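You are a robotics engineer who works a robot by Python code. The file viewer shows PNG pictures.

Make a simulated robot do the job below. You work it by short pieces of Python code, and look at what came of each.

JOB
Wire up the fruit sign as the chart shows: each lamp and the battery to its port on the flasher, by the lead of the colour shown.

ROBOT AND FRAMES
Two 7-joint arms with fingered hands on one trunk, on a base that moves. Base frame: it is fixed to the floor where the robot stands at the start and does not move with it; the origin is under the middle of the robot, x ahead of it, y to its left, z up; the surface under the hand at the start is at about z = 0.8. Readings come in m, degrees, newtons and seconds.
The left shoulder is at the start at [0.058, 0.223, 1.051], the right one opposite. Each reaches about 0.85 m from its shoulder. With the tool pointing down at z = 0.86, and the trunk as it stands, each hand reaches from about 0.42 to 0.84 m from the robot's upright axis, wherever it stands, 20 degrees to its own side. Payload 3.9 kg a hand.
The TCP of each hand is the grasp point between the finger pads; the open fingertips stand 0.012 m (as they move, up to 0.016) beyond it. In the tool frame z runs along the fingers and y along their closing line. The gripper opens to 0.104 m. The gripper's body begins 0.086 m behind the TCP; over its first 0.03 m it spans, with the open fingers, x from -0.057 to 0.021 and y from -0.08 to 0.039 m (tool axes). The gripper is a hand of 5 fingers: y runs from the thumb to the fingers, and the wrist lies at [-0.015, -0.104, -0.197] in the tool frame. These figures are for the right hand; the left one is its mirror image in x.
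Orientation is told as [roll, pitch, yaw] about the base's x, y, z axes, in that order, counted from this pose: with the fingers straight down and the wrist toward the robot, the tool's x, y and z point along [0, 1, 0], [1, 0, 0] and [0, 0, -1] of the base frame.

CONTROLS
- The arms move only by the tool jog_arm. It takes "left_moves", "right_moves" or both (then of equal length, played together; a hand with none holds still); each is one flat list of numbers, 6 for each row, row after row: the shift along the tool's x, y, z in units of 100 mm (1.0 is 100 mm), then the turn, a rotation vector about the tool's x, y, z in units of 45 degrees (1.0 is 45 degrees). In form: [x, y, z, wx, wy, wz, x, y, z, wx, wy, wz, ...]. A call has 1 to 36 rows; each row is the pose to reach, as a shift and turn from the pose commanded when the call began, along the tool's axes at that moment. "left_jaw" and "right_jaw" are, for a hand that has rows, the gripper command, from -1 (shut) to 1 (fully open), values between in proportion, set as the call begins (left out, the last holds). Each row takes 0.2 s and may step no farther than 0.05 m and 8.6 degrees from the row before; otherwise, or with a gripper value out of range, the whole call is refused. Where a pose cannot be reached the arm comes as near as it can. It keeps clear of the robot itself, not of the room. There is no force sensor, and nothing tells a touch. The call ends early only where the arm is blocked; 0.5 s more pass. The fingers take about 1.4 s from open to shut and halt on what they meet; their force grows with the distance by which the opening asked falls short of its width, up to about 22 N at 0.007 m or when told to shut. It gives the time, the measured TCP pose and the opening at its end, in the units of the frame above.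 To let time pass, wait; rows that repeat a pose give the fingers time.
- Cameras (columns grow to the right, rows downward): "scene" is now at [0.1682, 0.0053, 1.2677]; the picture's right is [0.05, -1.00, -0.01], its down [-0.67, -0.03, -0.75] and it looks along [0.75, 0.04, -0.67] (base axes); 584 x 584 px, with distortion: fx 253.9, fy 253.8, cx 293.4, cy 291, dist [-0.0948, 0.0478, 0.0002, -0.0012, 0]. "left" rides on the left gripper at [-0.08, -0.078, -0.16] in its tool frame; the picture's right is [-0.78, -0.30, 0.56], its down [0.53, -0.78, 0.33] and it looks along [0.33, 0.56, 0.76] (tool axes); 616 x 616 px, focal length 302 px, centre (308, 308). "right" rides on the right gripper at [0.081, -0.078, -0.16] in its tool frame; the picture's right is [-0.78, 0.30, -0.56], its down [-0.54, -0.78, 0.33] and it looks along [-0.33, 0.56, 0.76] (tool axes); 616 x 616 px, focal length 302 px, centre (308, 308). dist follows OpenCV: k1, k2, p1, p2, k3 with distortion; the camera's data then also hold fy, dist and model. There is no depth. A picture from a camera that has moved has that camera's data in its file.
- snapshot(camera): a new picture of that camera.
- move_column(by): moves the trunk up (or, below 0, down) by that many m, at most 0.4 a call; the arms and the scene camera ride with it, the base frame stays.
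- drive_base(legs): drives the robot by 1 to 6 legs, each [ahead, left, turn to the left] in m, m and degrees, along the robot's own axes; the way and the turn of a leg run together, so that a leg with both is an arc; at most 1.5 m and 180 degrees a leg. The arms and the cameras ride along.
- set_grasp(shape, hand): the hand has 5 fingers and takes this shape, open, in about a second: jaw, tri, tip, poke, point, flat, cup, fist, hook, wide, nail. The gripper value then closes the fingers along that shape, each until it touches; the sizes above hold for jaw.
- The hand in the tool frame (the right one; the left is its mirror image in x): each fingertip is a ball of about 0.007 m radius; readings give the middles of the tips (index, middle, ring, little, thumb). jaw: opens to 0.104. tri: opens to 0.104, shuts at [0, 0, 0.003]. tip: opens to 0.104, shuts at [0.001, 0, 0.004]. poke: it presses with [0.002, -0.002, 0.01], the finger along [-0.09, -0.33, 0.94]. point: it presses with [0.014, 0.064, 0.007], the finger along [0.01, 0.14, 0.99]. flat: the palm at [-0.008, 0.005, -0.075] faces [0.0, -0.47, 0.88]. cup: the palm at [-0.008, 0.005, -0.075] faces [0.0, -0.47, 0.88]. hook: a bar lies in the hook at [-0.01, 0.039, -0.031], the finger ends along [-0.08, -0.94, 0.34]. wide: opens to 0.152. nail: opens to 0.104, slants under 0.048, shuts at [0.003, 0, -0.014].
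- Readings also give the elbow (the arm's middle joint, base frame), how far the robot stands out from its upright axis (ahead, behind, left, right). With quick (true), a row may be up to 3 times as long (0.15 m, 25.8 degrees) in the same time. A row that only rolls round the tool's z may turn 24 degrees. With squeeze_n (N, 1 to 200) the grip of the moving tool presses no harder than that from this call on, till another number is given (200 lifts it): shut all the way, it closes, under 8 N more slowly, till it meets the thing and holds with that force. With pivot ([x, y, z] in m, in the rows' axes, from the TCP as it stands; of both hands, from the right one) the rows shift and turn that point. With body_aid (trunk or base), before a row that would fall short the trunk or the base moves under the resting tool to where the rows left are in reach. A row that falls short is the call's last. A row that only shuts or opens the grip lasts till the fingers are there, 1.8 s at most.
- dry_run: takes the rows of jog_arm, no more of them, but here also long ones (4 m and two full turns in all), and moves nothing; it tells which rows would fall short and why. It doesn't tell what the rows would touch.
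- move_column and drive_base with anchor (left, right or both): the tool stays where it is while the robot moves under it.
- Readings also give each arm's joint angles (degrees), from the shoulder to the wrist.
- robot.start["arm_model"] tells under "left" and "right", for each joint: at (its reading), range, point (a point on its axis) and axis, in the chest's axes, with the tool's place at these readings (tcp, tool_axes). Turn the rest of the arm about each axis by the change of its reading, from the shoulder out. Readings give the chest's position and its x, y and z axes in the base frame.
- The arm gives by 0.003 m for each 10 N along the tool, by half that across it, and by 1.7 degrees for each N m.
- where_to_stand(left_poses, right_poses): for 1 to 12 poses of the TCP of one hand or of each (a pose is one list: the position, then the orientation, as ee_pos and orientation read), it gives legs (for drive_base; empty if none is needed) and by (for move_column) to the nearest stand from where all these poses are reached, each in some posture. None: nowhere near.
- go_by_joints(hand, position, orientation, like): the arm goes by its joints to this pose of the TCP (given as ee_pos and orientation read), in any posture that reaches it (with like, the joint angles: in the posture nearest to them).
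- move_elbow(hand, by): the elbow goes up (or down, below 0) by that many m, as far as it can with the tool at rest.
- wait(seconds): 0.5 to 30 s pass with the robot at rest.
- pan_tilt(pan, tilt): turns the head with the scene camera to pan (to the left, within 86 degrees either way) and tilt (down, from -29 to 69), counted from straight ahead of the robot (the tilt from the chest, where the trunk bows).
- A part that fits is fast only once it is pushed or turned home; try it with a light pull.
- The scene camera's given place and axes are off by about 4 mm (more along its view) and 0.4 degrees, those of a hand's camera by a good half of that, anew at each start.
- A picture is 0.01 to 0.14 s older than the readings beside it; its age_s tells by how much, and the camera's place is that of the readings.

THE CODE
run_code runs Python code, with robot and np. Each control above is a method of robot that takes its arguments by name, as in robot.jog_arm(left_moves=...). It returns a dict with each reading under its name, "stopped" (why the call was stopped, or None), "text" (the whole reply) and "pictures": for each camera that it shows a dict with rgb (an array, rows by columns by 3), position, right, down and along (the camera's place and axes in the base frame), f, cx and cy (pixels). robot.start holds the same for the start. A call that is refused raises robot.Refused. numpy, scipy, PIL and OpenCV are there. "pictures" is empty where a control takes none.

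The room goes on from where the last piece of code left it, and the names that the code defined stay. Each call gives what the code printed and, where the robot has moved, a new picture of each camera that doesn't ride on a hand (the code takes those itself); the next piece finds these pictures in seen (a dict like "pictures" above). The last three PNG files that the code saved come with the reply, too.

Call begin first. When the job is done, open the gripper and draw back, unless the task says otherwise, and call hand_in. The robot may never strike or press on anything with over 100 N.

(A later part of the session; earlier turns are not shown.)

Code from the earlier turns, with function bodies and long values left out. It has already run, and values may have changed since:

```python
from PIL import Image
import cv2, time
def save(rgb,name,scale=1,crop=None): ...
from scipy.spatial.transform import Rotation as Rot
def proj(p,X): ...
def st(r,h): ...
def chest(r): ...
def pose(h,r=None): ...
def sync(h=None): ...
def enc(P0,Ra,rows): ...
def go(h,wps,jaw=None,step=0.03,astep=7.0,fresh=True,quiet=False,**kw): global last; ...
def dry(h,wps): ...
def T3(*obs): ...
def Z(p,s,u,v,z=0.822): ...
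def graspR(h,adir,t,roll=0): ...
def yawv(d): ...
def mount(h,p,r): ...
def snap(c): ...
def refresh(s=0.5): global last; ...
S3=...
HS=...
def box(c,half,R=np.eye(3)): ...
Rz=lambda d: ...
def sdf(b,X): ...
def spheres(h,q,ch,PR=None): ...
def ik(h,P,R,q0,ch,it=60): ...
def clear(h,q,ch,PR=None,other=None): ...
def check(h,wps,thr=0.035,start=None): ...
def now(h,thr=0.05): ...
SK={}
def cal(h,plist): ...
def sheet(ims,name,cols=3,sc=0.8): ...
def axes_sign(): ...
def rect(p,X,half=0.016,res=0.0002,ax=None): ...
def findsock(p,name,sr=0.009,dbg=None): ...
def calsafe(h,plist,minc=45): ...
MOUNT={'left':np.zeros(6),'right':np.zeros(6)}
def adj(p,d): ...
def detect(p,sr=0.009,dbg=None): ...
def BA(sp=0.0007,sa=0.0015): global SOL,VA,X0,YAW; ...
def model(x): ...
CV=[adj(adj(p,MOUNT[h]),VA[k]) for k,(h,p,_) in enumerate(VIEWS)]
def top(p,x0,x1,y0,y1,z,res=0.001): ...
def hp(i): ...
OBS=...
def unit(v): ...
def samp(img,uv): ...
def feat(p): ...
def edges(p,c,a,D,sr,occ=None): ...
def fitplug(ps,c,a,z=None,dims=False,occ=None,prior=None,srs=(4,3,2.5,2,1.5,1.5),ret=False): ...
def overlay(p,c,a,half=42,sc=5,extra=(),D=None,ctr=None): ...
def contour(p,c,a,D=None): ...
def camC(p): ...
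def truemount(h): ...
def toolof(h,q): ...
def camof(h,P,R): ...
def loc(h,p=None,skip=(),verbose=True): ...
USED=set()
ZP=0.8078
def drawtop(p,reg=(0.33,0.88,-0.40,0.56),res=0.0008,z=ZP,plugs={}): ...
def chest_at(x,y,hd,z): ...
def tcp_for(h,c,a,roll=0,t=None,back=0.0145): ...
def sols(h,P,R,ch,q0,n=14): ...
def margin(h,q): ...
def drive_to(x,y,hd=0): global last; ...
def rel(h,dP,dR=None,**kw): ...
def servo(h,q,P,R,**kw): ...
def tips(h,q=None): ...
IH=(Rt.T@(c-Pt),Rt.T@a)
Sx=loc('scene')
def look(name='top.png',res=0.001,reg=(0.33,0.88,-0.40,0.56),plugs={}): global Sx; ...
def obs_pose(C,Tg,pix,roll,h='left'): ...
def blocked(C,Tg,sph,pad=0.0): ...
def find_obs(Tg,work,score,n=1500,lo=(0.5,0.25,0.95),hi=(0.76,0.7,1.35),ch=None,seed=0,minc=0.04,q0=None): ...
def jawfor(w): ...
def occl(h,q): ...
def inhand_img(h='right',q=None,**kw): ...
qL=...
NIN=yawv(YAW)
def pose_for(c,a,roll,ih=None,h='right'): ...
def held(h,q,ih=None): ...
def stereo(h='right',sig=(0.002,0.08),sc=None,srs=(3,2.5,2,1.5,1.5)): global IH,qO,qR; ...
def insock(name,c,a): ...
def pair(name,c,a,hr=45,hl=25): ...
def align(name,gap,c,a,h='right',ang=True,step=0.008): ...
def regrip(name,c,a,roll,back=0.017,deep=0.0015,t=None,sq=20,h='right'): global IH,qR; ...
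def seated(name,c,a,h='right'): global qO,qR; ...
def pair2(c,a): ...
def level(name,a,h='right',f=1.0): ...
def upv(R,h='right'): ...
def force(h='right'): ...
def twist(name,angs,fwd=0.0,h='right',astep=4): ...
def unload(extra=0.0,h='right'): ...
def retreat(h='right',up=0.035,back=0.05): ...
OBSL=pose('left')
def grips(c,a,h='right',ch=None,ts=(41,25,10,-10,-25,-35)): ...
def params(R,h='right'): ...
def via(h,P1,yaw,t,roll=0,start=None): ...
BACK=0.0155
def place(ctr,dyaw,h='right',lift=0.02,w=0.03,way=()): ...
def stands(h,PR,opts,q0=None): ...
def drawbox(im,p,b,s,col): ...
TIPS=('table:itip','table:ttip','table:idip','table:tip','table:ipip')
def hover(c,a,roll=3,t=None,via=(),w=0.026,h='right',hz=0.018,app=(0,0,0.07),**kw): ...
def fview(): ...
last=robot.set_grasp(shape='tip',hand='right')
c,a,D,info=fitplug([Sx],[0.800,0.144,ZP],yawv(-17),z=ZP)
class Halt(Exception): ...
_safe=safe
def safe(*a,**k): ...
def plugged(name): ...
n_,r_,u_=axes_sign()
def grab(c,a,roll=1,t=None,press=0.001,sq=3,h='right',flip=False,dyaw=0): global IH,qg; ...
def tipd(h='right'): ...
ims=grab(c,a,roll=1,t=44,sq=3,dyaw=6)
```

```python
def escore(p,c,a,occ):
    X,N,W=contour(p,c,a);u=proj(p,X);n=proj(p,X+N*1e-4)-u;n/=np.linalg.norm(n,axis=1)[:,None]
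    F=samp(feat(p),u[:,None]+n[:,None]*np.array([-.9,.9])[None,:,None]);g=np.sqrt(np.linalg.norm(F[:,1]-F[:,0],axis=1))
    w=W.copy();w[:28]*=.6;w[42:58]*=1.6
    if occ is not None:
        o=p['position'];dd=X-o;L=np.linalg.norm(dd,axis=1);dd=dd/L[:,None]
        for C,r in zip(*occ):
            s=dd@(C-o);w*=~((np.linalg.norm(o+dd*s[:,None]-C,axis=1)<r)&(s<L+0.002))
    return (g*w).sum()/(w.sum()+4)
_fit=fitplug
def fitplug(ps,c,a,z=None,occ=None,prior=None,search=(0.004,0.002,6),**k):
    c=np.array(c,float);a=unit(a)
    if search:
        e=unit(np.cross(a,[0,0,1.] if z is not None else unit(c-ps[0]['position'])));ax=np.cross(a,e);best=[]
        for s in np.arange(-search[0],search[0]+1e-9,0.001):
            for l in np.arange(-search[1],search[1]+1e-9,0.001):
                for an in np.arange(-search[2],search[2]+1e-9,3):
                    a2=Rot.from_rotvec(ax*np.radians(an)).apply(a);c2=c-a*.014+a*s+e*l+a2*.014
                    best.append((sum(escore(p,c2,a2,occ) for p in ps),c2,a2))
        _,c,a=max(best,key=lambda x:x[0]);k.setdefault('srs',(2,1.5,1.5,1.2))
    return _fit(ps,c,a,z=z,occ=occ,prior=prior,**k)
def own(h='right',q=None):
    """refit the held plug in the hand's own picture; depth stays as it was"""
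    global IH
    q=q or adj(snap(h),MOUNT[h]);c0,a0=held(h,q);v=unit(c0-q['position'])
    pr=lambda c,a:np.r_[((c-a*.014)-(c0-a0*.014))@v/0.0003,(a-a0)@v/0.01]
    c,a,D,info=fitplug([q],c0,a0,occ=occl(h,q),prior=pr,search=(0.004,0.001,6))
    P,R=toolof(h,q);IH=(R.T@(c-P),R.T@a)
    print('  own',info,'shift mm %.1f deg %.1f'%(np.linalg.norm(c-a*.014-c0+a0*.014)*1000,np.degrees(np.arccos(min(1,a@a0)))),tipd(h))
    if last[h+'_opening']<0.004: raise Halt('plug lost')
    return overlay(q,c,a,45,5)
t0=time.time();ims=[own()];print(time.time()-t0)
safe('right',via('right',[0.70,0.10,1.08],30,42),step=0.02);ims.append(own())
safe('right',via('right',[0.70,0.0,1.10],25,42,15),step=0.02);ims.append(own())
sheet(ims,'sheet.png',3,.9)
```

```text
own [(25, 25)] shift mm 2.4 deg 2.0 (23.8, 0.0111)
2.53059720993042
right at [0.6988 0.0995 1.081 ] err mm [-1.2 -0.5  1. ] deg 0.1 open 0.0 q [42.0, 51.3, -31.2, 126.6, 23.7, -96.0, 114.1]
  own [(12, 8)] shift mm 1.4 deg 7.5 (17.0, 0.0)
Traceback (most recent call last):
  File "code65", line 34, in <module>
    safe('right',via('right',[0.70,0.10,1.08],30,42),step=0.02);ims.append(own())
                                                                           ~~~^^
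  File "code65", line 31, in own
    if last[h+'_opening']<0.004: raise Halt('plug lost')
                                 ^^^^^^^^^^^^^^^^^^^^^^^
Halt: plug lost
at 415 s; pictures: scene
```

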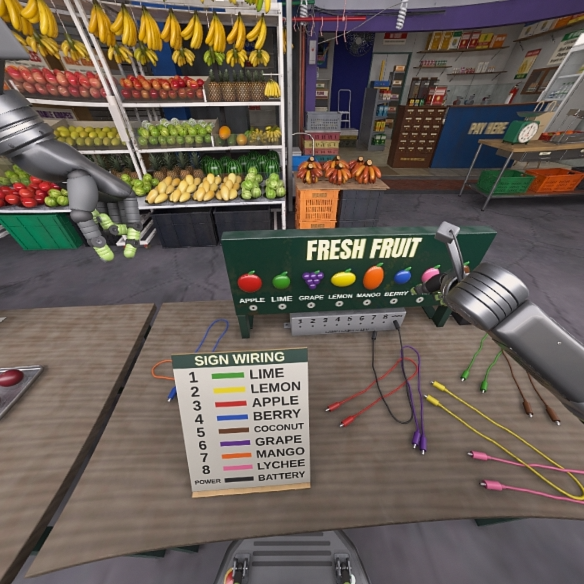

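```python
go('right',[pose('right')],jaw=jawfor(0.018),quiet=True)
def touch(t,roll=0,xy=(0.715,0.24),gz=0.0035):
    R=graspR('right',yawv(90),t,roll);P=np.array([xy[0],xy[1],ZP])-R@[0.001,0,gz]
    safe('right',[(P+[0,0,0.012],R)],allow=TIPS+('table:mid','table:ring','table:lit'),quiet=True)
    q=loc('right',verbose=False);servo('right',q,P+[0,0,0.004],R,quiet=True)
    out=[]
    for dz in (-0.003,-0.002,-0.002):
        rel('right',[0,0,dz],quiet=True);refresh(.5);q=loc('right',verbose=False);Pt,Rt=toolof('right',q)
        out.append(((Pt+Rt@[0.001,0,gz])[2]-0.8008)*1000)
    f=np.array(last['right_fingertips']);print('t',t,'roll',roll,'centre height (cmd 8,6,4):',np.round(out,1),q['n'],f[0],f[4])
    rel('right',[0,0,0.02],quiet=True)
safe('right',via('right',[0.70,0.2,0.9],90,41))
for t in (41,20,0,-20): touch(t)
```

```text
right at [0.6996 0.1991 0.8997] err mm [-0.4 -0.9 -0.3] deg 0.4 open 0.0187 q [36.2, 53.5, -49.5, 98.3, 69.6, -34.5, 43.9]
  clearance {'table:itip': 10, 'table:palm': 33}
t 41 roll 0 centre height (cmd 8,6,4): [9.3 9.3 9.1] 12 [0.0004 0.0157 0.0049] [ 0.0007 -0.0173  0.003 ]
  clearance {'table:itip': 10}
t 20 roll 0 centre height (cmd 8,6,4): [9.2 9.1 9.1] 9 [0.     0.0167 0.0037] [-0.0004 -0.0178  0.0026]
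  clearance {'table:itip': 10}
t 0 roll 0 centre height (cmd 8,6,4): [8.7 8.3 7.5] 6 [0.0011 0.0136 0.0029] [-0.001  -0.0159  0.0018]
  clearance {'table:itip': 11, 'flasher:ipip': 34, 'chart:wrist': 30, 'strut:camwire': 20}
t -20 roll 0 centre height (cmd 8,6,4): [8.9 8.9 8.7] 7 [-0.0002  0.0166  0.0031] [-0.0007 -0.0166  0.0033]
at 441 s; pictures: scene
```

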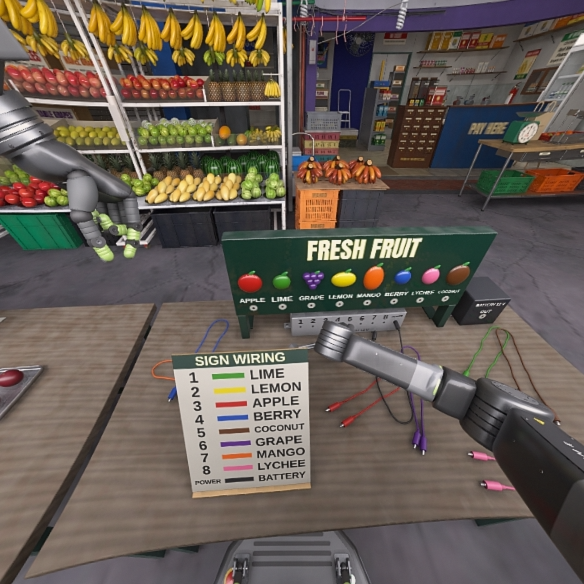

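```python
safe('right',via('right',[0.68,0.2,0.90],90,10),quiet=True)
last=robot.set_grasp(shape='nail',hand='right');sync();go('right',[pose('right')],jaw=jawfor(0.018),quiet=True)
HS_TIP=HS.copy();HS_NAIL=HS.copy()
HS_NAIL[0]=[.003,.02,-.014,.008];HS_NAIL[1]=[.003,.04,-.021,.009];HS_NAIL[2]=[.005,.052,-.04,.011];HS_NAIL[5]=[.002,-.02,-.015,.008];HS_NAIL[6]=[.002,-.046,-.022,.011];HS_NAIL[7]=[.003,-.05,-.058,.016]
HS=HS_NAIL
for t in (0,15,25,32): touch(t,gz=-0.0148)
```

```text
clearance {'table:itip': 27, 'chart:camwire': 24, 'strut:camwire': 25}
  clearance {'table:itip': 10, 'flasher:ipip': 27}
t 0 roll 0 centre height (cmd 8,6,4): [7.9 7.3 7.3] 5 [ 0.0026  0.0169 -0.0139] [ 0.0018 -0.019  -0.0141]
  clearance {'table:itip': 11, 'flasher:ipip': 28}
t 15 roll 0 centre height (cmd 8,6,4): [8.  7.2 7.4] 9 [ 0.0035  0.0174 -0.0131] [ 0.0032 -0.0173 -0.015 ]
  clearance {'table:itip': 11, 'table:palm': 34, 'flasher:ipip': 28}
t 25 roll 0 centre height (cmd 8,6,4): [7.3 7.1 6.9] 9 [ 0.0025  0.0175 -0.014 ] [ 0.0027 -0.018  -0.0143]
  clearance {'table:ring': 11, 'table:palm': 28, 'flasher:ipip': 28}
t 32 roll 0 centre height (cmd 8,6,4): [7.9 6.9 6.9] 10 [ 0.0035  0.017  -0.0139] [ 0.003  -0.0167 -0.0155]
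at 468 s; pictures: scene
```

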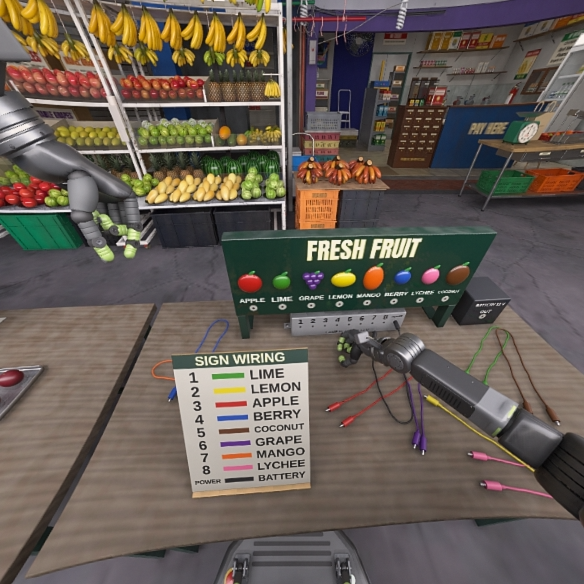

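```python
for t in (36,40): touch(t,gz=-0.0148)
safe('right',via('right',[0.68,0.02,0.95],60,36),quiet=True)
look()
qR=loc('right');save(qR['rgb'],'right.png',1.4)
```

```text
clearance {'table:lit': 7, 'table:palm': 24, 'flasher:ipip': 28}
t 36 roll 0 centre height (cmd 8,6,4): [9.  8.9 8. ] 12 [ 0.0028  0.0173 -0.0126] [ 0.0028 -0.0174 -0.015 ]
  clearance {'table:lit': 4, 'table:palm': 20, 'flasher:ipip': 28}
t 40 roll 0 centre height (cmd 8,6,4): [11.7 11.1 10.6] 12 [ 0.0028  0.0173 -0.0126] [ 0.0034 -0.0179 -0.0164]
  clearance {'table:lit': 18, 'table:palm': 35, 'flasher:ipip': 35}
  loc right 11 of 11 [-0.1 -0.2 -2.2] [-0.02  0.04  0.05]
at 482 s; pictures: scene, top.png, right.png
```

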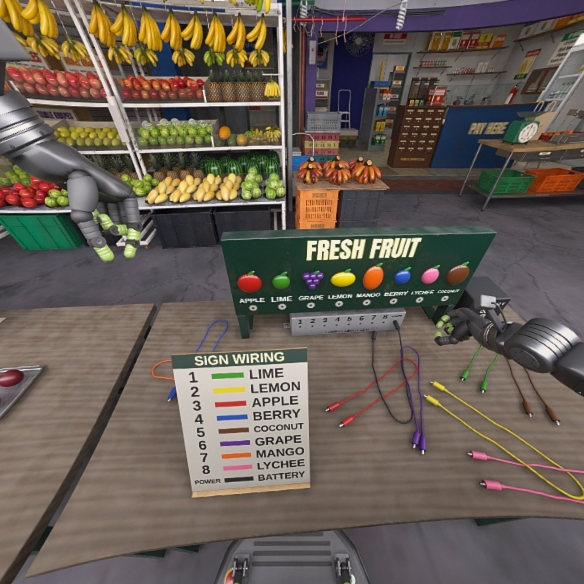

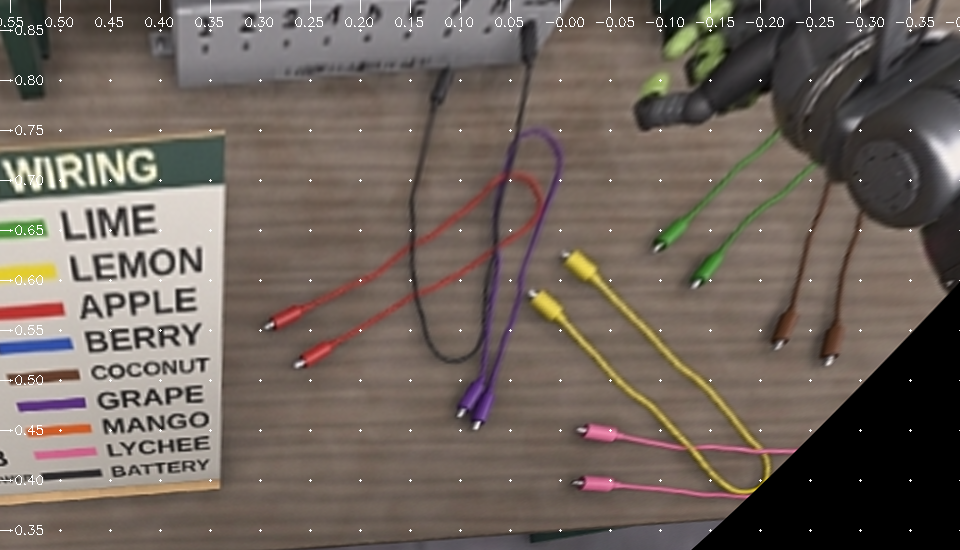

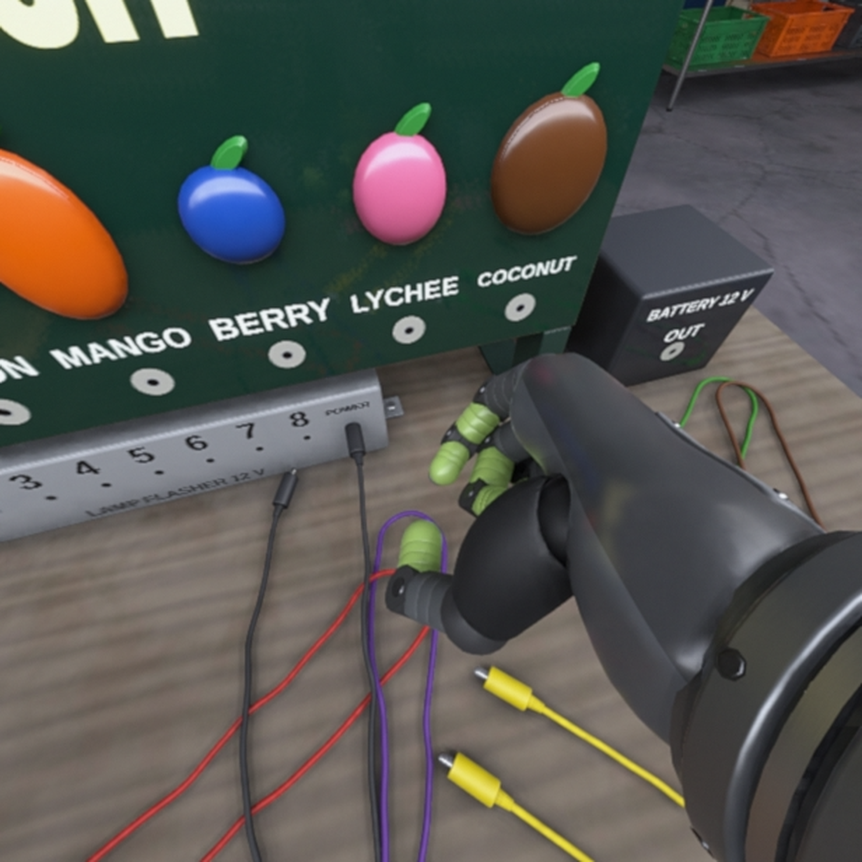

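```python
def cube(h,P,R,s=0.015,back=0.015):
    p=camof(h,P,R);C=camC(p);return (p['position']-C[:,2]*back,np.array([s,s,s]),C)
im=cv2.resize(Sx['rgb'],None,fx=6,fy=6,interpolation=cv2.INTER_CUBIC);Pt,Rt=toolof('right',qR);drawbox(im,Sx,cube('right',Pt,Rt),6,(255,0,0))
u=(proj(Sx,qR['position'])*6).astype(int);i1=im[u[1]-200:u[1]+200,u[0]-200:u[0]+200]
qO=loc('left');im=cv2.resize(Sx['rgb'],None,fx=6,fy=6,interpolation=cv2.INTER_CUBIC)
S3a=adj(S3,MOUNT['scene']);im=cv2.resize(S3a['rgb'],None,fx=6,fy=6,interpolation=cv2.INTER_CUBIC);PR=(np.array([0.3999,-0.0285,1.2697]),graspR('right',yawv(90),38,30));drawbox(im,S3a,cube('right',*PR),6,(255,0,0))
u=(proj(S3a,camof('right',*PR)['position'])*6).astype(int);i2=im[u[1]-200:u[1]+200,u[0]-200:u[0]+200]
im=cv2.resize(qL['rgb'],None,fx=4,fy=4,interpolation=cv2.INTER_CUBIC);PR=tcp_for('right',[0.7359,0.1368,ZP+0.0185],[0.9093,0.416,0],4,41);drawbox(im,qL,cube('right',*PR),4,(255,0,0))
u=(proj(qL,camof('right',*PR)['position'])*4).astype(int);i3=im[u[1]-200:u[1]+200,u[0]-200:u[0]+200]
sheet([i1,i2,i3],'sheet.png',3,1)
c,a,D,info=fitplug([qR,Sx],[0.804,0.117,ZP],yawv(-17),z=ZP);print(c,a,info)
sheet([overlay(qR,c,a,25,8)],'dbg.png',1,1)
```

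```text
loc left 14 of 14 [ 0.2  1.4 -0.6] [-0.04  0.05 -0.  ]
[0.8064 0.114  0.8078] [ 0.9355 -0.3534 -0.    ] [(49, 45), (50, 41)]
at 482 s; pictures: sheet.png, dbg.png
```

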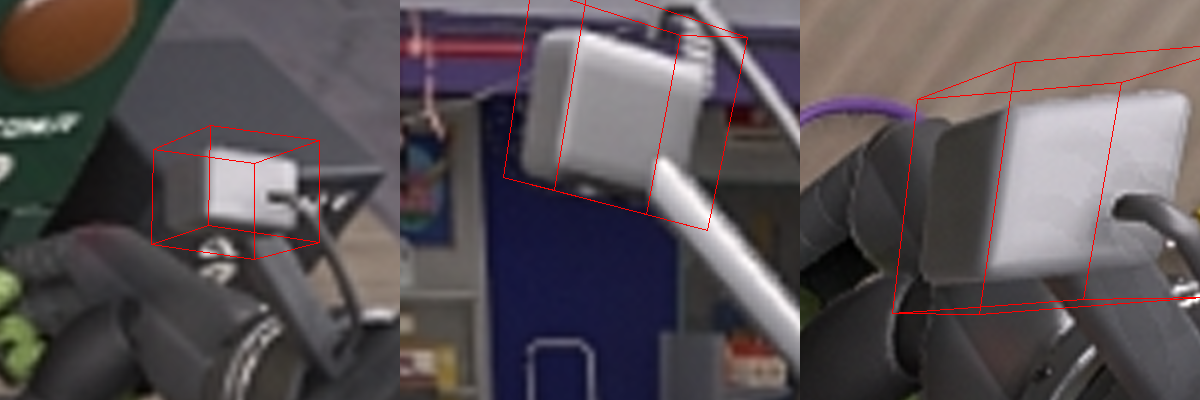

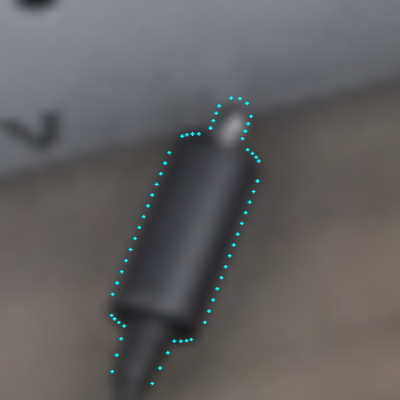

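```python
for A in (HS_TIP,HS_NAIL): A[16]=[.0845,-.085,-.170,.018];A[17]=[.05,-.085,-.165,.016];A[18]=[.07,-.10,-.195,.012]
G=np.array([0.0028,0,-0.0148]);TT=32;BACK=0.017
def occl(h,q):
    P,R=toolof(h,q);f=np.array(last[h+'_fingertips']);m=np.array([-1 if h=='left' else 1,1,1]);i,t=f[0],f[4]
    if last[h+'_shape']=='nail':
        S=[(i+m*[0,0,-.0008],.0073),(i+m*[0,.008,-.003],.0078),(i+m*[0,.018,-.006],.009),(t+m*[0,0,-.0015],.009),(t+m*[0,-.008,-.003],.0095),(t+m*[0,-.016,-.005],.010),(t+m*[0,-.025,-.007],.011),(t+m*[0,-.028,-.02],.012),
           (m*[.003,-.044,-.058],.0165),(m*[.003,-.035,-.074],.021),(m*[0,-.03,-.09],.024)]
    else:
        S=[(i,.0075),(i+m*[0.001,0.006,-0.008],.008),(i+m*[0.002,0.012,-0.016],.009),(t,.0095),(t+m*[0.001,-0.006,-0.006],.0105),(t+m*[0.001,-0.012,-0.012],.0115),(t+m*[0.002,-0.018,-0.02],.012),(t+m*[0.002,-0.022,-0.03],.012),
           (m*[.003,-.036,-.055],.0165),(m*[.003,-.03,-.072],.021),(m*[0,-.03,-.09],.024)]
    return [P+R@s[0] for s in S],[s[1] for s in S]
TIPS=('table:itip','table:ttip','table:idip','table:tip','table:ipip','table:ring','table:lit','table:mid')
def gpose(c,a,roll=0,t=None,h='right',flip=False,dyaw=0,back=None):
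    b=Rz(dyaw)@a;roll=roll if h=='right' else -roll
    return tcp_for(h,c-a*(back or 0.014),-b,roll,t,0) if flip else tcp_for(h,c-a*(back or BACK),b,roll,t,0)
def hover(c,a,via=(),w=0.028,hz=0.014,app=(0,0,0.06),minc=12,**g):
    h=g.get('h','right');P,R=gpose(c,a,**g)
    return safe(h,list(via)+[(P+np.array(app),R),(P+[0,0,hz],R)],jaw=jawfor(w),allow=TIPS,minc=minc)
def grab(c,a,press=0.002,sq=6,zp=None,**g):
    global IH,qg
    h=g.get('h','right');z=zp or ZP
    q=loc(h,verbose=False);c,a,D,info=fitplug([q],c,a,z=z,occ=occl(h,q));print('  plug',c,a,info,'n',q['n'])
    ims=[overlay(q,c,a,45,5)]
    P,R=gpose(c,a,**g)
    servo(h,q,P+[0,0,0.003],R,step=0.006,quiet=True)
    q=loc(h,verbose=False);c,a,D,info=fitplug([q],c,a,z=z,occ=occl(h,q),search=(0.003,0.002,3));print('  plug',c,a,info,'n',q['n'])
    P,R=gpose(c,a,**g)
    servo(h,q,P+[0,0,-press],R,step=0.003,jaw=jawfor(0.022),quiet=True)
    q=loc(h,verbose=False);print('  tool err before closing',np.round((toolof(h,q)[0]-P)*1000,1));ims.append(overlay(q,c,a,45,5))
    rel(h,[0,0,0],jaw=-1,squeeze_n=sq,quiet=True);refresh(1.5)
    q=qg=loc(h,verbose=False);Pt,Rt=toolof(h,q);print('  tool err closed',np.round((Pt-P)*1000,1),tipd(h))
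    c,a,D,info=fitplug([q],c,a,z=z,occ=occl(h,q),search=(0.003,0.002,9));IH=(Rt.T@(c-Pt),Rt.T@a);print('  in hand',IH,info);ims.append(overlay(q,c,a,45,5))
    return ims
g=dict(dyaw=16,t=32.5,back=0.019)
safe('right',via('right',[0.70,0.10,0.90],-3,33),jaw=jawfor(0.028))
hover(c,a,app=(-0.04,0,0.03),hz=0.008,minc=5,**g)
ims=grab(c,a,**g)
rel('right',[-0.004,0,0.008],step=0.004,quiet=True);ims.append(own())
rel('right',[-0.07,0.01,0.003],step=0.015,quiet=True);ims.append(own())
sheet(ims,'sheet.png',3,.9)
```

```text
right at [0.7005 0.1003 0.9005] err mm [0.5 0.3 0.5] deg 0.5 open 0.0276 q [32.1, 28.3, -40.8, 103.9, -7.7, -111.2, 131.8]
NOT MOVED right {'lamps:cam': -6} 0.0 [ 41.  14. -45.  64. -12. -89. 138.] every row is in reach
Traceback (most recent call last):
  File "code70", line 37, in <module>
    hover(c,a,app=(-0.04,0,0.03),hz=0.008,minc=5,**g)
    ~~~~~^^^^^^^^^^^^^^^^^^^^^^^^^^^^^^^^^^^^^^^^^^^^
  File "code70", line 19, in hover
    return safe(h,list(via)+[(P+np.array(app),R),(P+[0,0,hz],R)],jaw=jawfor(w),allow=TIPS,minc=minc)
  File "code62", line 5, in safe
    if not _safe(*a,**k): raise Halt('move not made or stopped')
                          ^^^^^^^^^^^^^^^^^^^^^^^^^^^^^^^^^^^^^^
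Halt: move not made or stopped
at 486 s; pictures: scene
```

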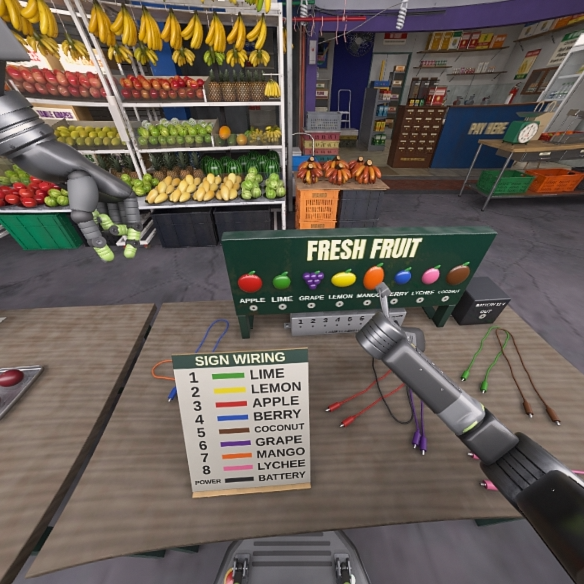

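```python
from scipy.spatial import cKDTree
LS=dict(apple=(.034,.033),lime=(.027,.026),grape=(.028,.032),lemon=(.034,.026),mango=(.029,.042),berry=(.025,.025),lychee=(.027,.028),coconut=(.034,.036))
pts=[]
for nm,(w_,h_) in LS.items():
    for rr in np.linspace(0,1,9):
        for th in np.linspace(0,2*np.pi,28,endpoint=False):
            pts.append(SK[nm]+[0,0,.089]+r_*w_*rr*np.cos(th)+u_*h_*rr*np.sin(th)-NIN*.0145*np.sqrt(max(0,1-rr*rr)))
    for k in range(5): pts.append(SK[nm]+[0,0,.089+h_+.003*k]+r_*(.003+.003*k)-NIN*.008)
_sdf=sdf;OBS['lamps']=cKDTree(np.array(pts))
def sdf(b,X): return b.query(X)[0] if isinstance(b,cKDTree) else _sdf(b,X)
hover(c,a,app=(-0.04,0,0.03),hz=0.008,minc=5,**g)
ims=grab(c,a,**g)
rel('right',[-0.004,0,0.008],step=0.004,quiet=True);ims.append(own())
rel('right',[-0.07,0.01,0.003],step=0.015,quiet=True);ims.append(own())
sheet(ims,'sheet.png',3,.9)
```

```text
clearance {'table:ring': 5, 'table:palm': 23, 'sign:cam': 9, 'lamps:cam': 13, 'flasher:tip': 12, 'in_p9:ipip': 6}
right at [0.7926 0.1199 0.8009] err mm [-1.5 -0.4 -0.9] deg 0.2 open 0.0279 q [40.1, 14.9, -45.4, 65.7, -11.5, -89.4, 138.3]
  plug [0.8059 0.1159 0.8078] [ 0.9683 -0.2497 -0.    ] [(25, 11)] n 6
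  plug [0.8062 0.116  0.8078] [ 0.9694 -0.2455 -0.    ] [(20, 11)] n 7
  tool err before closing [1.4 0.8 0.4]
  tool err closed [0.8 0.3 0.2] (26.3, 0.0124)
  in hand (array([ 0.0163,  0.003 , -0.0059]), array([0.8221, 0.2111, 0.5288])) [(20, 14)]
  own [(27, 18)] shift mm 1.0 deg 1.6 (25.8, 0.0118)
  own [(30, 22)] shift mm 0.1 deg 0.6 (25.8, 0.0118)
at 494 s; pictures: scene, sheet.png
```

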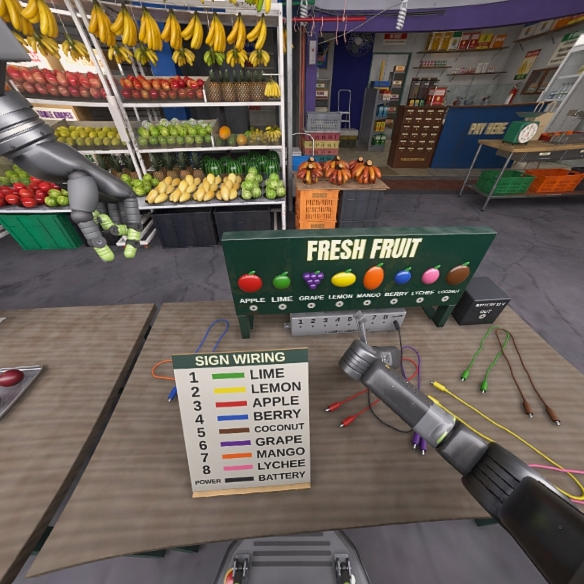

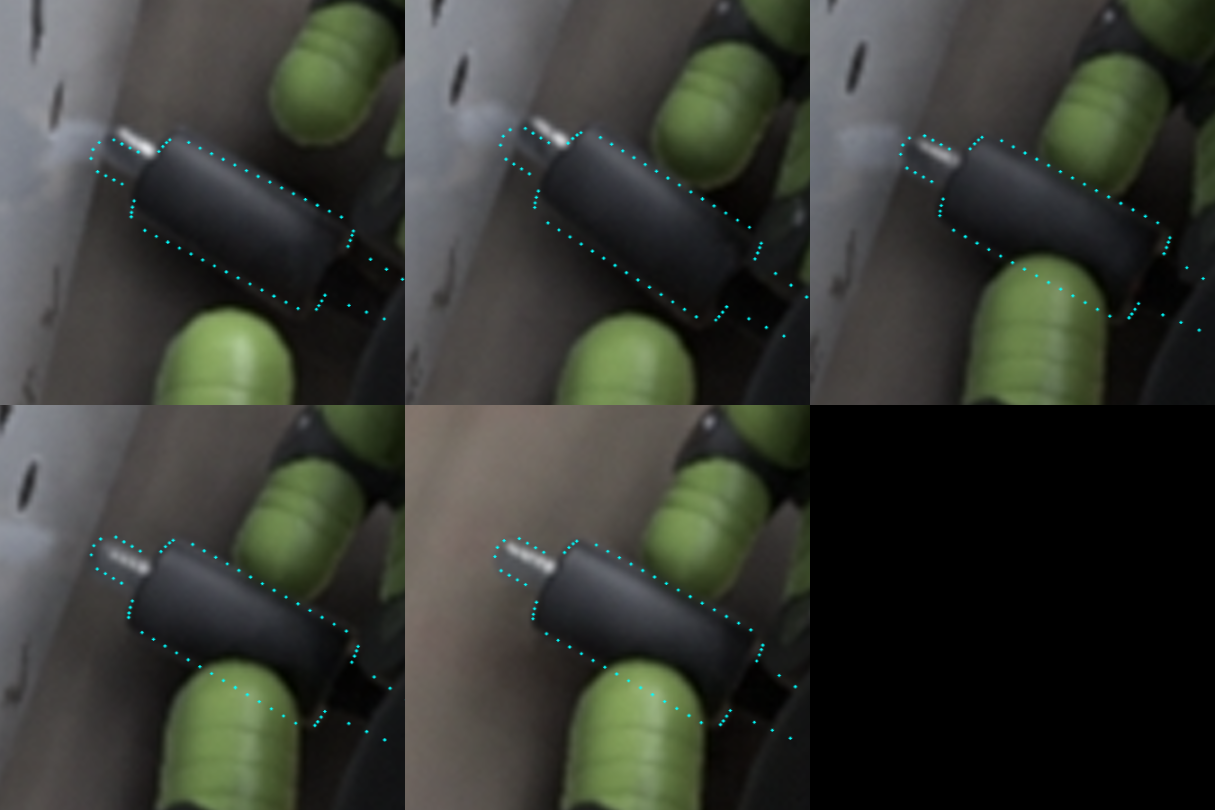

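```python
q=loc('right',verbose=False);c,a=held('right',q);print(c,a)
rel('right',[0,0,ZP+0.001-c[2]+0.017*a[2]],step=0.004,quiet=True);rel('right',[0,0,0],jaw=jawfor(0.03),quiet=True);rel('right',[0,0,0.012],step=0.006,quiet=True);refresh(1)
q=loc('right',verbose=False);c[2]=ZP;a[2]=0
c,a,D,info=fitplug([q],c,a,z=ZP,occ=occl('right',q),search=(0.005,0.006,15));print(c,a,info)
sheet([q['rgb'],overlay(q,c,a,50,6)],'sheet.png',2,1);print(now('right'))
```

```text
[0.7307 0.1291 0.818 ] [ 0.9803 -0.1974  0.0084]
[0.7259 0.1281 0.8078] [ 0.9886  0.1502 -0.    ] [(7, 6)]
{'table:ring': 10, 'table:palm': 27}
at 498 s; pictures: scene, sheet.png
```

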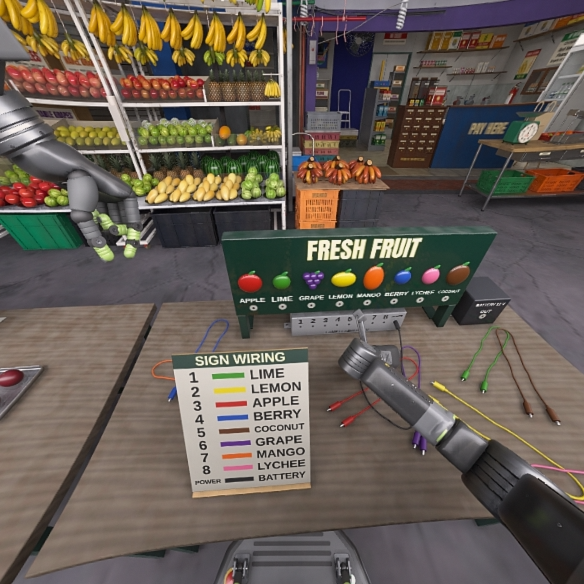

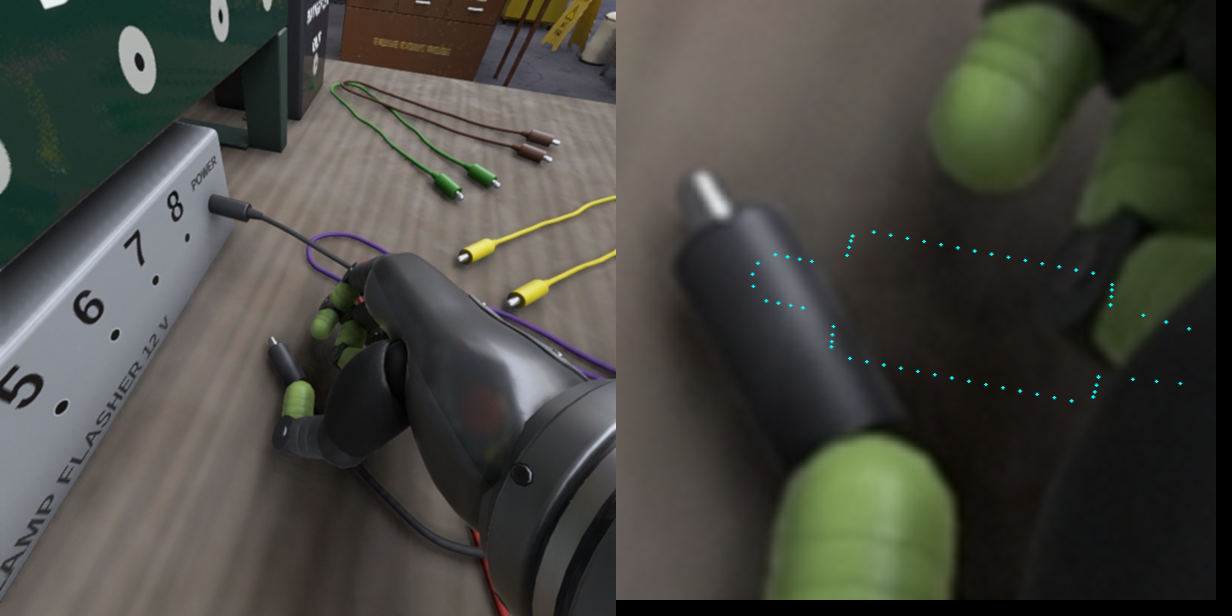

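```python
rel('right',[-0.005,0,0.05],step=0.012,quiet=True)
safe('right',via('right',[0.66,-0.03,0.95],70,25),quiet=True)
qR=loc('right');Image.fromarray(drawtop(qR,(0.40,0.84,-0.10,0.36),0.0005,z=0.804)).save('top.png')
```

```text
loc right 10 of 10 [ 0.2  0.7 -0.2] [-0.07  0.02 -0.07]
at 503 s; pictures: scene, top.png
```

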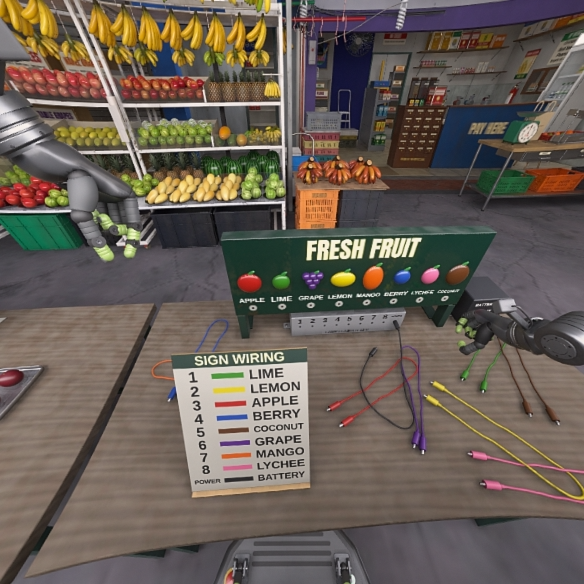

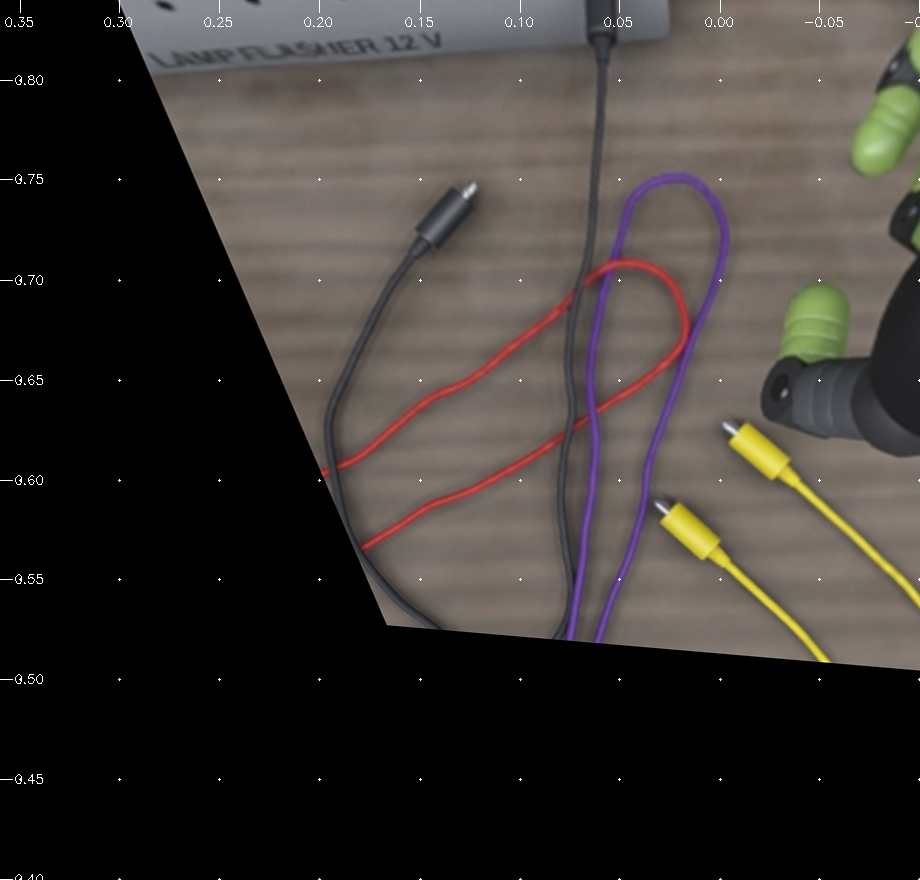

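```python
c,a,D,info=fitplug([qR],[0.743,0.128,ZP],yawv(-45),z=ZP);print(c,a,info)
ay=np.degrees(np.arctan2(a[1],a[0]));TF=46
drive_to(0.17,0.22)
g=dict(flip=True,t=-TF,back=0.016)
P,R=gpose(c,a,**g)
safe('right',via('right',P+[-0.03,-0.03,0.10],ay+180,-TF))
hover(c,a,**g)
q=loc('right');c,a,D,info=fitplug([q],c,a,z=ZP,occ=occl('right',q));print(c,a,info,now('right'))
sheet([q['rgb'],overlay(q,c,a,50,6)],'sheet.png',2,1)
```

```text
[0.7436 0.1309 0.8078] [ 0.7483 -0.6634 -0.    ] [(24, 22)]
base [0.1712, 0.2155, 0.3] None {} {}
right at [0.7113 0.1034 0.8999] err mm [0.3 0.2 0.4] deg 0.3 open 0.031 q [50.8, 31.8, -72.9, 105.1, 3.9, -69.3, 11.9]
  clearance {'table:itip': 12}
right at [0.7415 0.1335 0.8138] err mm [0.5 0.3 0.3] deg 0.3 open 0.0284 q [47.3, 22.2, -75.9, 85.5, -3.6, -58.3, 16.1]
  loc right 7 of 7 [-0.3  0.1  0.3] [-0.06 -0.02 -0.03]
[0.74   0.1268 0.8078] [ 0.7526 -0.6584  0.0001] [(36, 35)] {'table:itip': 12, 'table:palm': 48, 'flasher:ipip': 46}
at 510 s; pictures: scene, sheet.png
```

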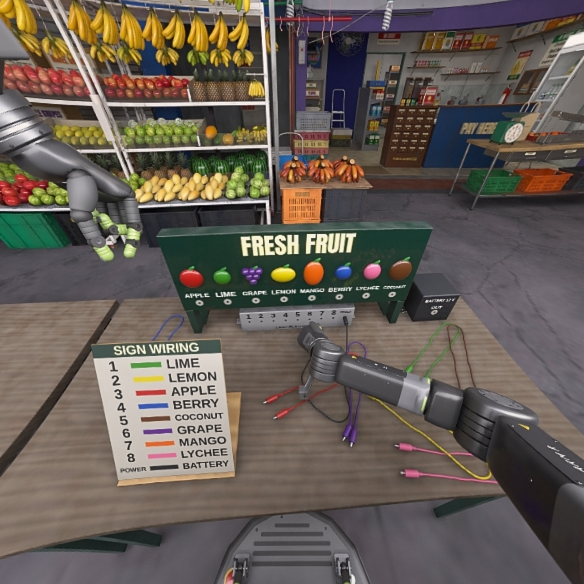

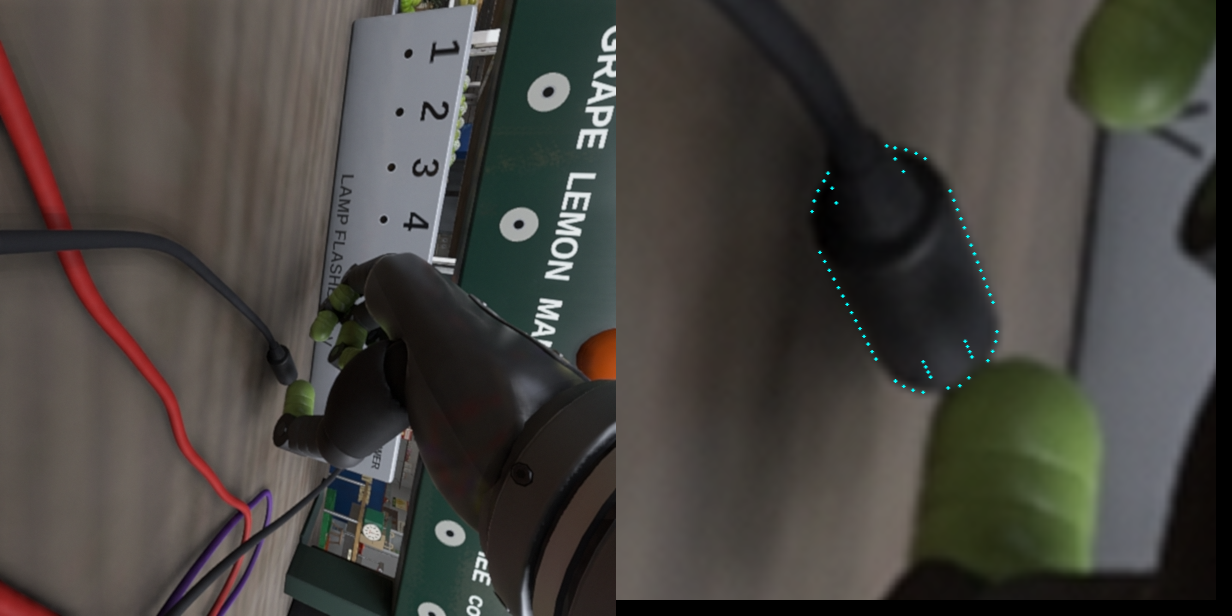

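```python
c,a,D,info=fitplug([q,qR],c,a,z=ZP);print(c,a,info)
ims=[overlay(qR,c,a,30,7)]
def grab(c,a,press=0.002,sq=6,zp=None,fixed=False,**g):
    global IH,qg
    h=g.get('h','right');z=zp or ZP;c0=np.array(c)
    def f(q,c,a,s):
        pr=None
        if fixed:
            v=unit((c0-q['position'])*[1,1,0]);pr=lambda c,a:[(c-c0)@v/0.0004]
        c,a,D,info=fitplug([q],c,a,z=None if fixed else z,occ=occl(h,q),search=s,prior=(lambda c,a:pr(c,a)+[(c[2]-z)/0.0007,a[2]/0.003]) if fixed else None);print('  plug',c,a,info,'n',q['n']);return c,a
    q=loc(h,verbose=False);c,a=f(q,c,a,(0.004,0.002,6) if not fixed else None)
    ims=[overlay(q,c,a,45,5)]
    P,R=gpose(c,a,**g)
    servo(h,q,P+[0,0,0.003],R,step=0.006,quiet=True)
    q=loc(h,verbose=False);c,a=f(q,c,a,(0.003,0.002,3) if not fixed else None)
    P,R=gpose(c,a,**g)
    servo(h,q,P+[0,0,-press],R,step=0.003,jaw=jawfor(0.022),quiet=True)
    q=loc(h,verbose=False);print('  tool err before closing',np.round((toolof(h,q)[0]-P)*1000,1));ims.append(overlay(q,c,a,45,5))
    rel(h,[0,0,0],jaw=-1,squeeze_n=sq,quiet=True);refresh(1.5)
    q=qg=loc(h,verbose=False);Pt,Rt=toolof(h,q);print('  tool err closed',np.round((Pt-P)*1000,1),tipd(h))
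    c,a=f(q,c,a,(0.003,0.002,9) if not fixed else None);IH=(Rt.T@(c-Pt),Rt.T@a);print('  in hand',IH);ims.append(overlay(q,c,a,45,5))
    return ims
ims+=grab(c,a,fixed=True,**g)
rel('right',[0,0,0.02],step=0.008,quiet=True);ims.append(inhand_img());print(tipd())
rel('right',[0,0,0.06],step=0.012,quiet=True);ims.append(inhand_img());print(tipd())
sheet(ims,'sheet.png',3,.9)
```

```text
[0.7398 0.127  0.8078] [ 0.7539 -0.657  -0.0001] [(40, 38), (47, 46)]
  plug [0.7398 0.1269 0.8078] [ 0.7535 -0.6574  0.0001] [(39, 39)] n 7
  plug [0.74   0.1268 0.8081] [ 0.7524 -0.6587 -0.0002] [(46, 45)] n 6
  tool err before closing [ 0.8 -0.1  0.2]
  tool err closed [0. 1. 1.] (25.0, 0.0128)
  plug [0.7399 0.1273 0.808 ] [ 0.7419 -0.6705 -0.    ] [(29, 26)] n 6
  in hand (array([-0.0077, -0.0004, -0.0023]), array([-0.6949, -0.0163,  0.7189]))
(25.2, 0.0109)
(25.2, 0.0109)
at 517 s; pictures: scene, sheet.png
```

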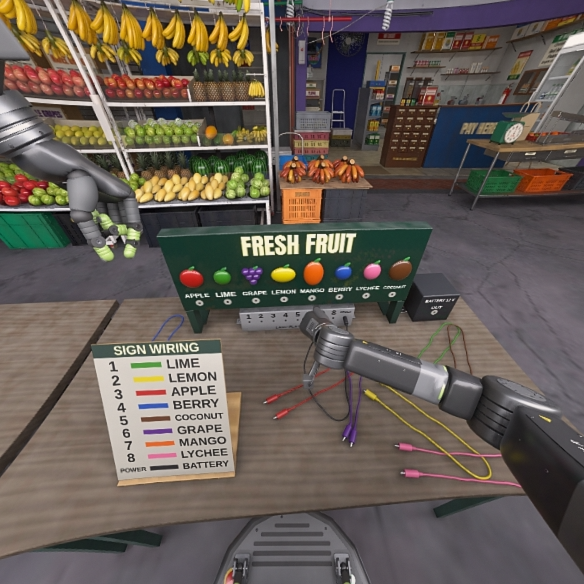

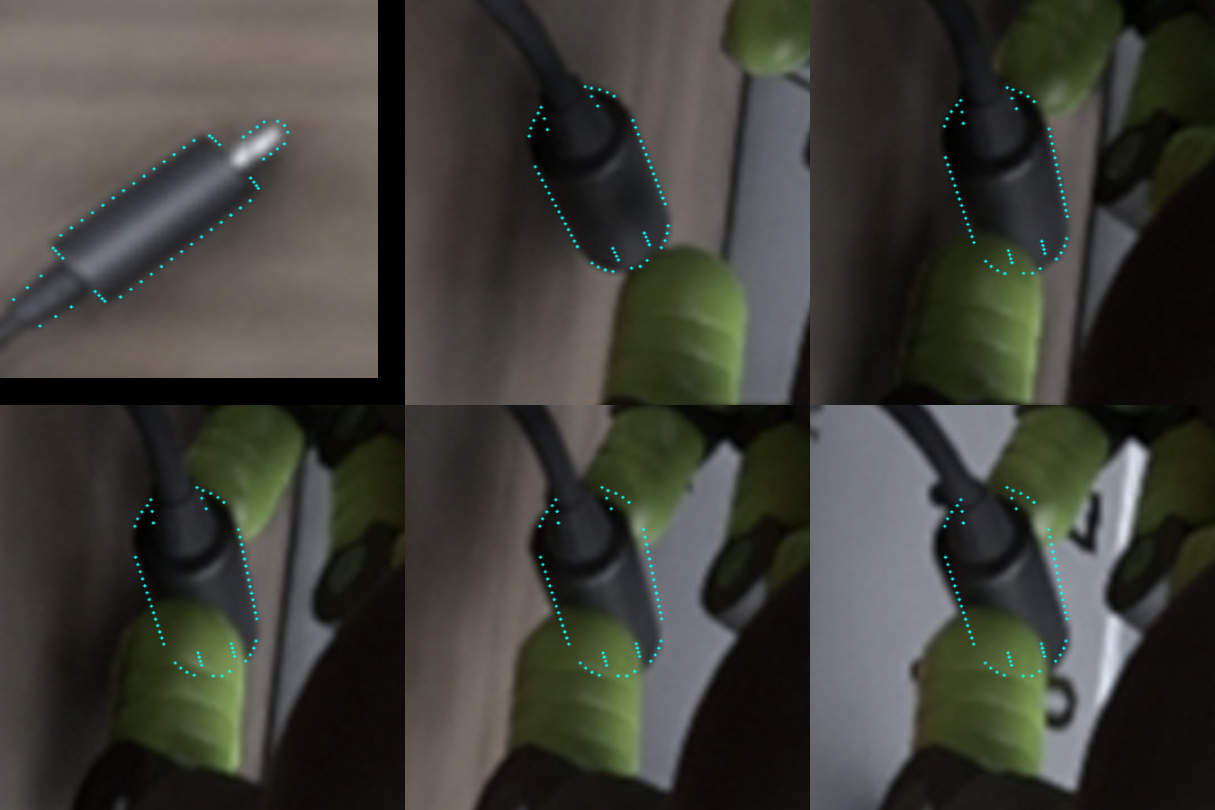

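```python
def chk(h='right'):
    print('  ',tipd(h))
    if last[h+'_opening']<0.004: raise Halt('plug lost')
ims=[]
safe('right',via('right',[0.71,0.09,1.02],140,-TF),step=0.015,quiet=True);chk();ims.append(inhand_img())
safe('right',via('right',[0.71,-0.05,1.04],150,-TF),step=0.015,quiet=True);chk();ims.append(inhand_img())
safe('right',via('right',[0.74,-0.22,0.97],170,-TF),step=0.015);chk();ims.append(inhand_img())
sheet(ims,'sheet.png',3,.9)
```

```text
(25.2, 0.0109)
   (25.2, 0.0108)
right at [ 0.74   -0.2204  0.9685] err mm [ 0.  -0.4 -1.5] deg 0.3 open 0.0108 q [51.8, 70.4, -56.1, 78.8, 120.0, -40.2, -112.5]
   (25.2, 0.0108)
at 526 s; pictures: scene, sheet.png
```

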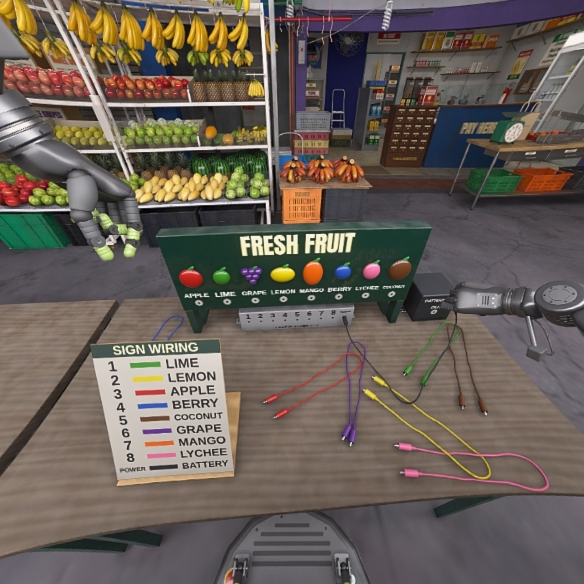

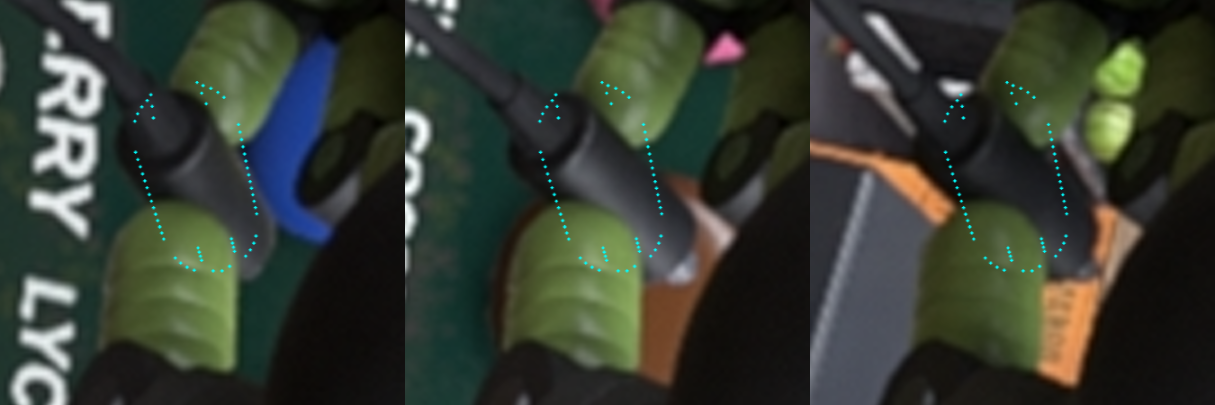

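```python
sh=np.array([0.0,-0.23,0.03])
safe('left',[(OBSL[0]+sh+[0,0.05,0.15],OBSL[1])],minc=30)
qO=loc('left');Image.fromarray(drawtop(qO,(0.48,0.86,-0.36,0.14),0.0005,z=0.804)).save('top.png');save(qO['rgb'],'left.png',1.3)
```

```text
left at [0.6508 0.1616 1.187 ] err mm [ 1.2 -0.5 -0.5] deg 0.1 open 0.0136 q [102.5, 10.5, -76.1, 69.7, 97.8, -87.5, 42.8]
  loc left 7 of 7 [-0.2  0.9 -0.9] [-0.03  0.01  0.04]
at 528 s; pictures: scene, top.png, left.png
```

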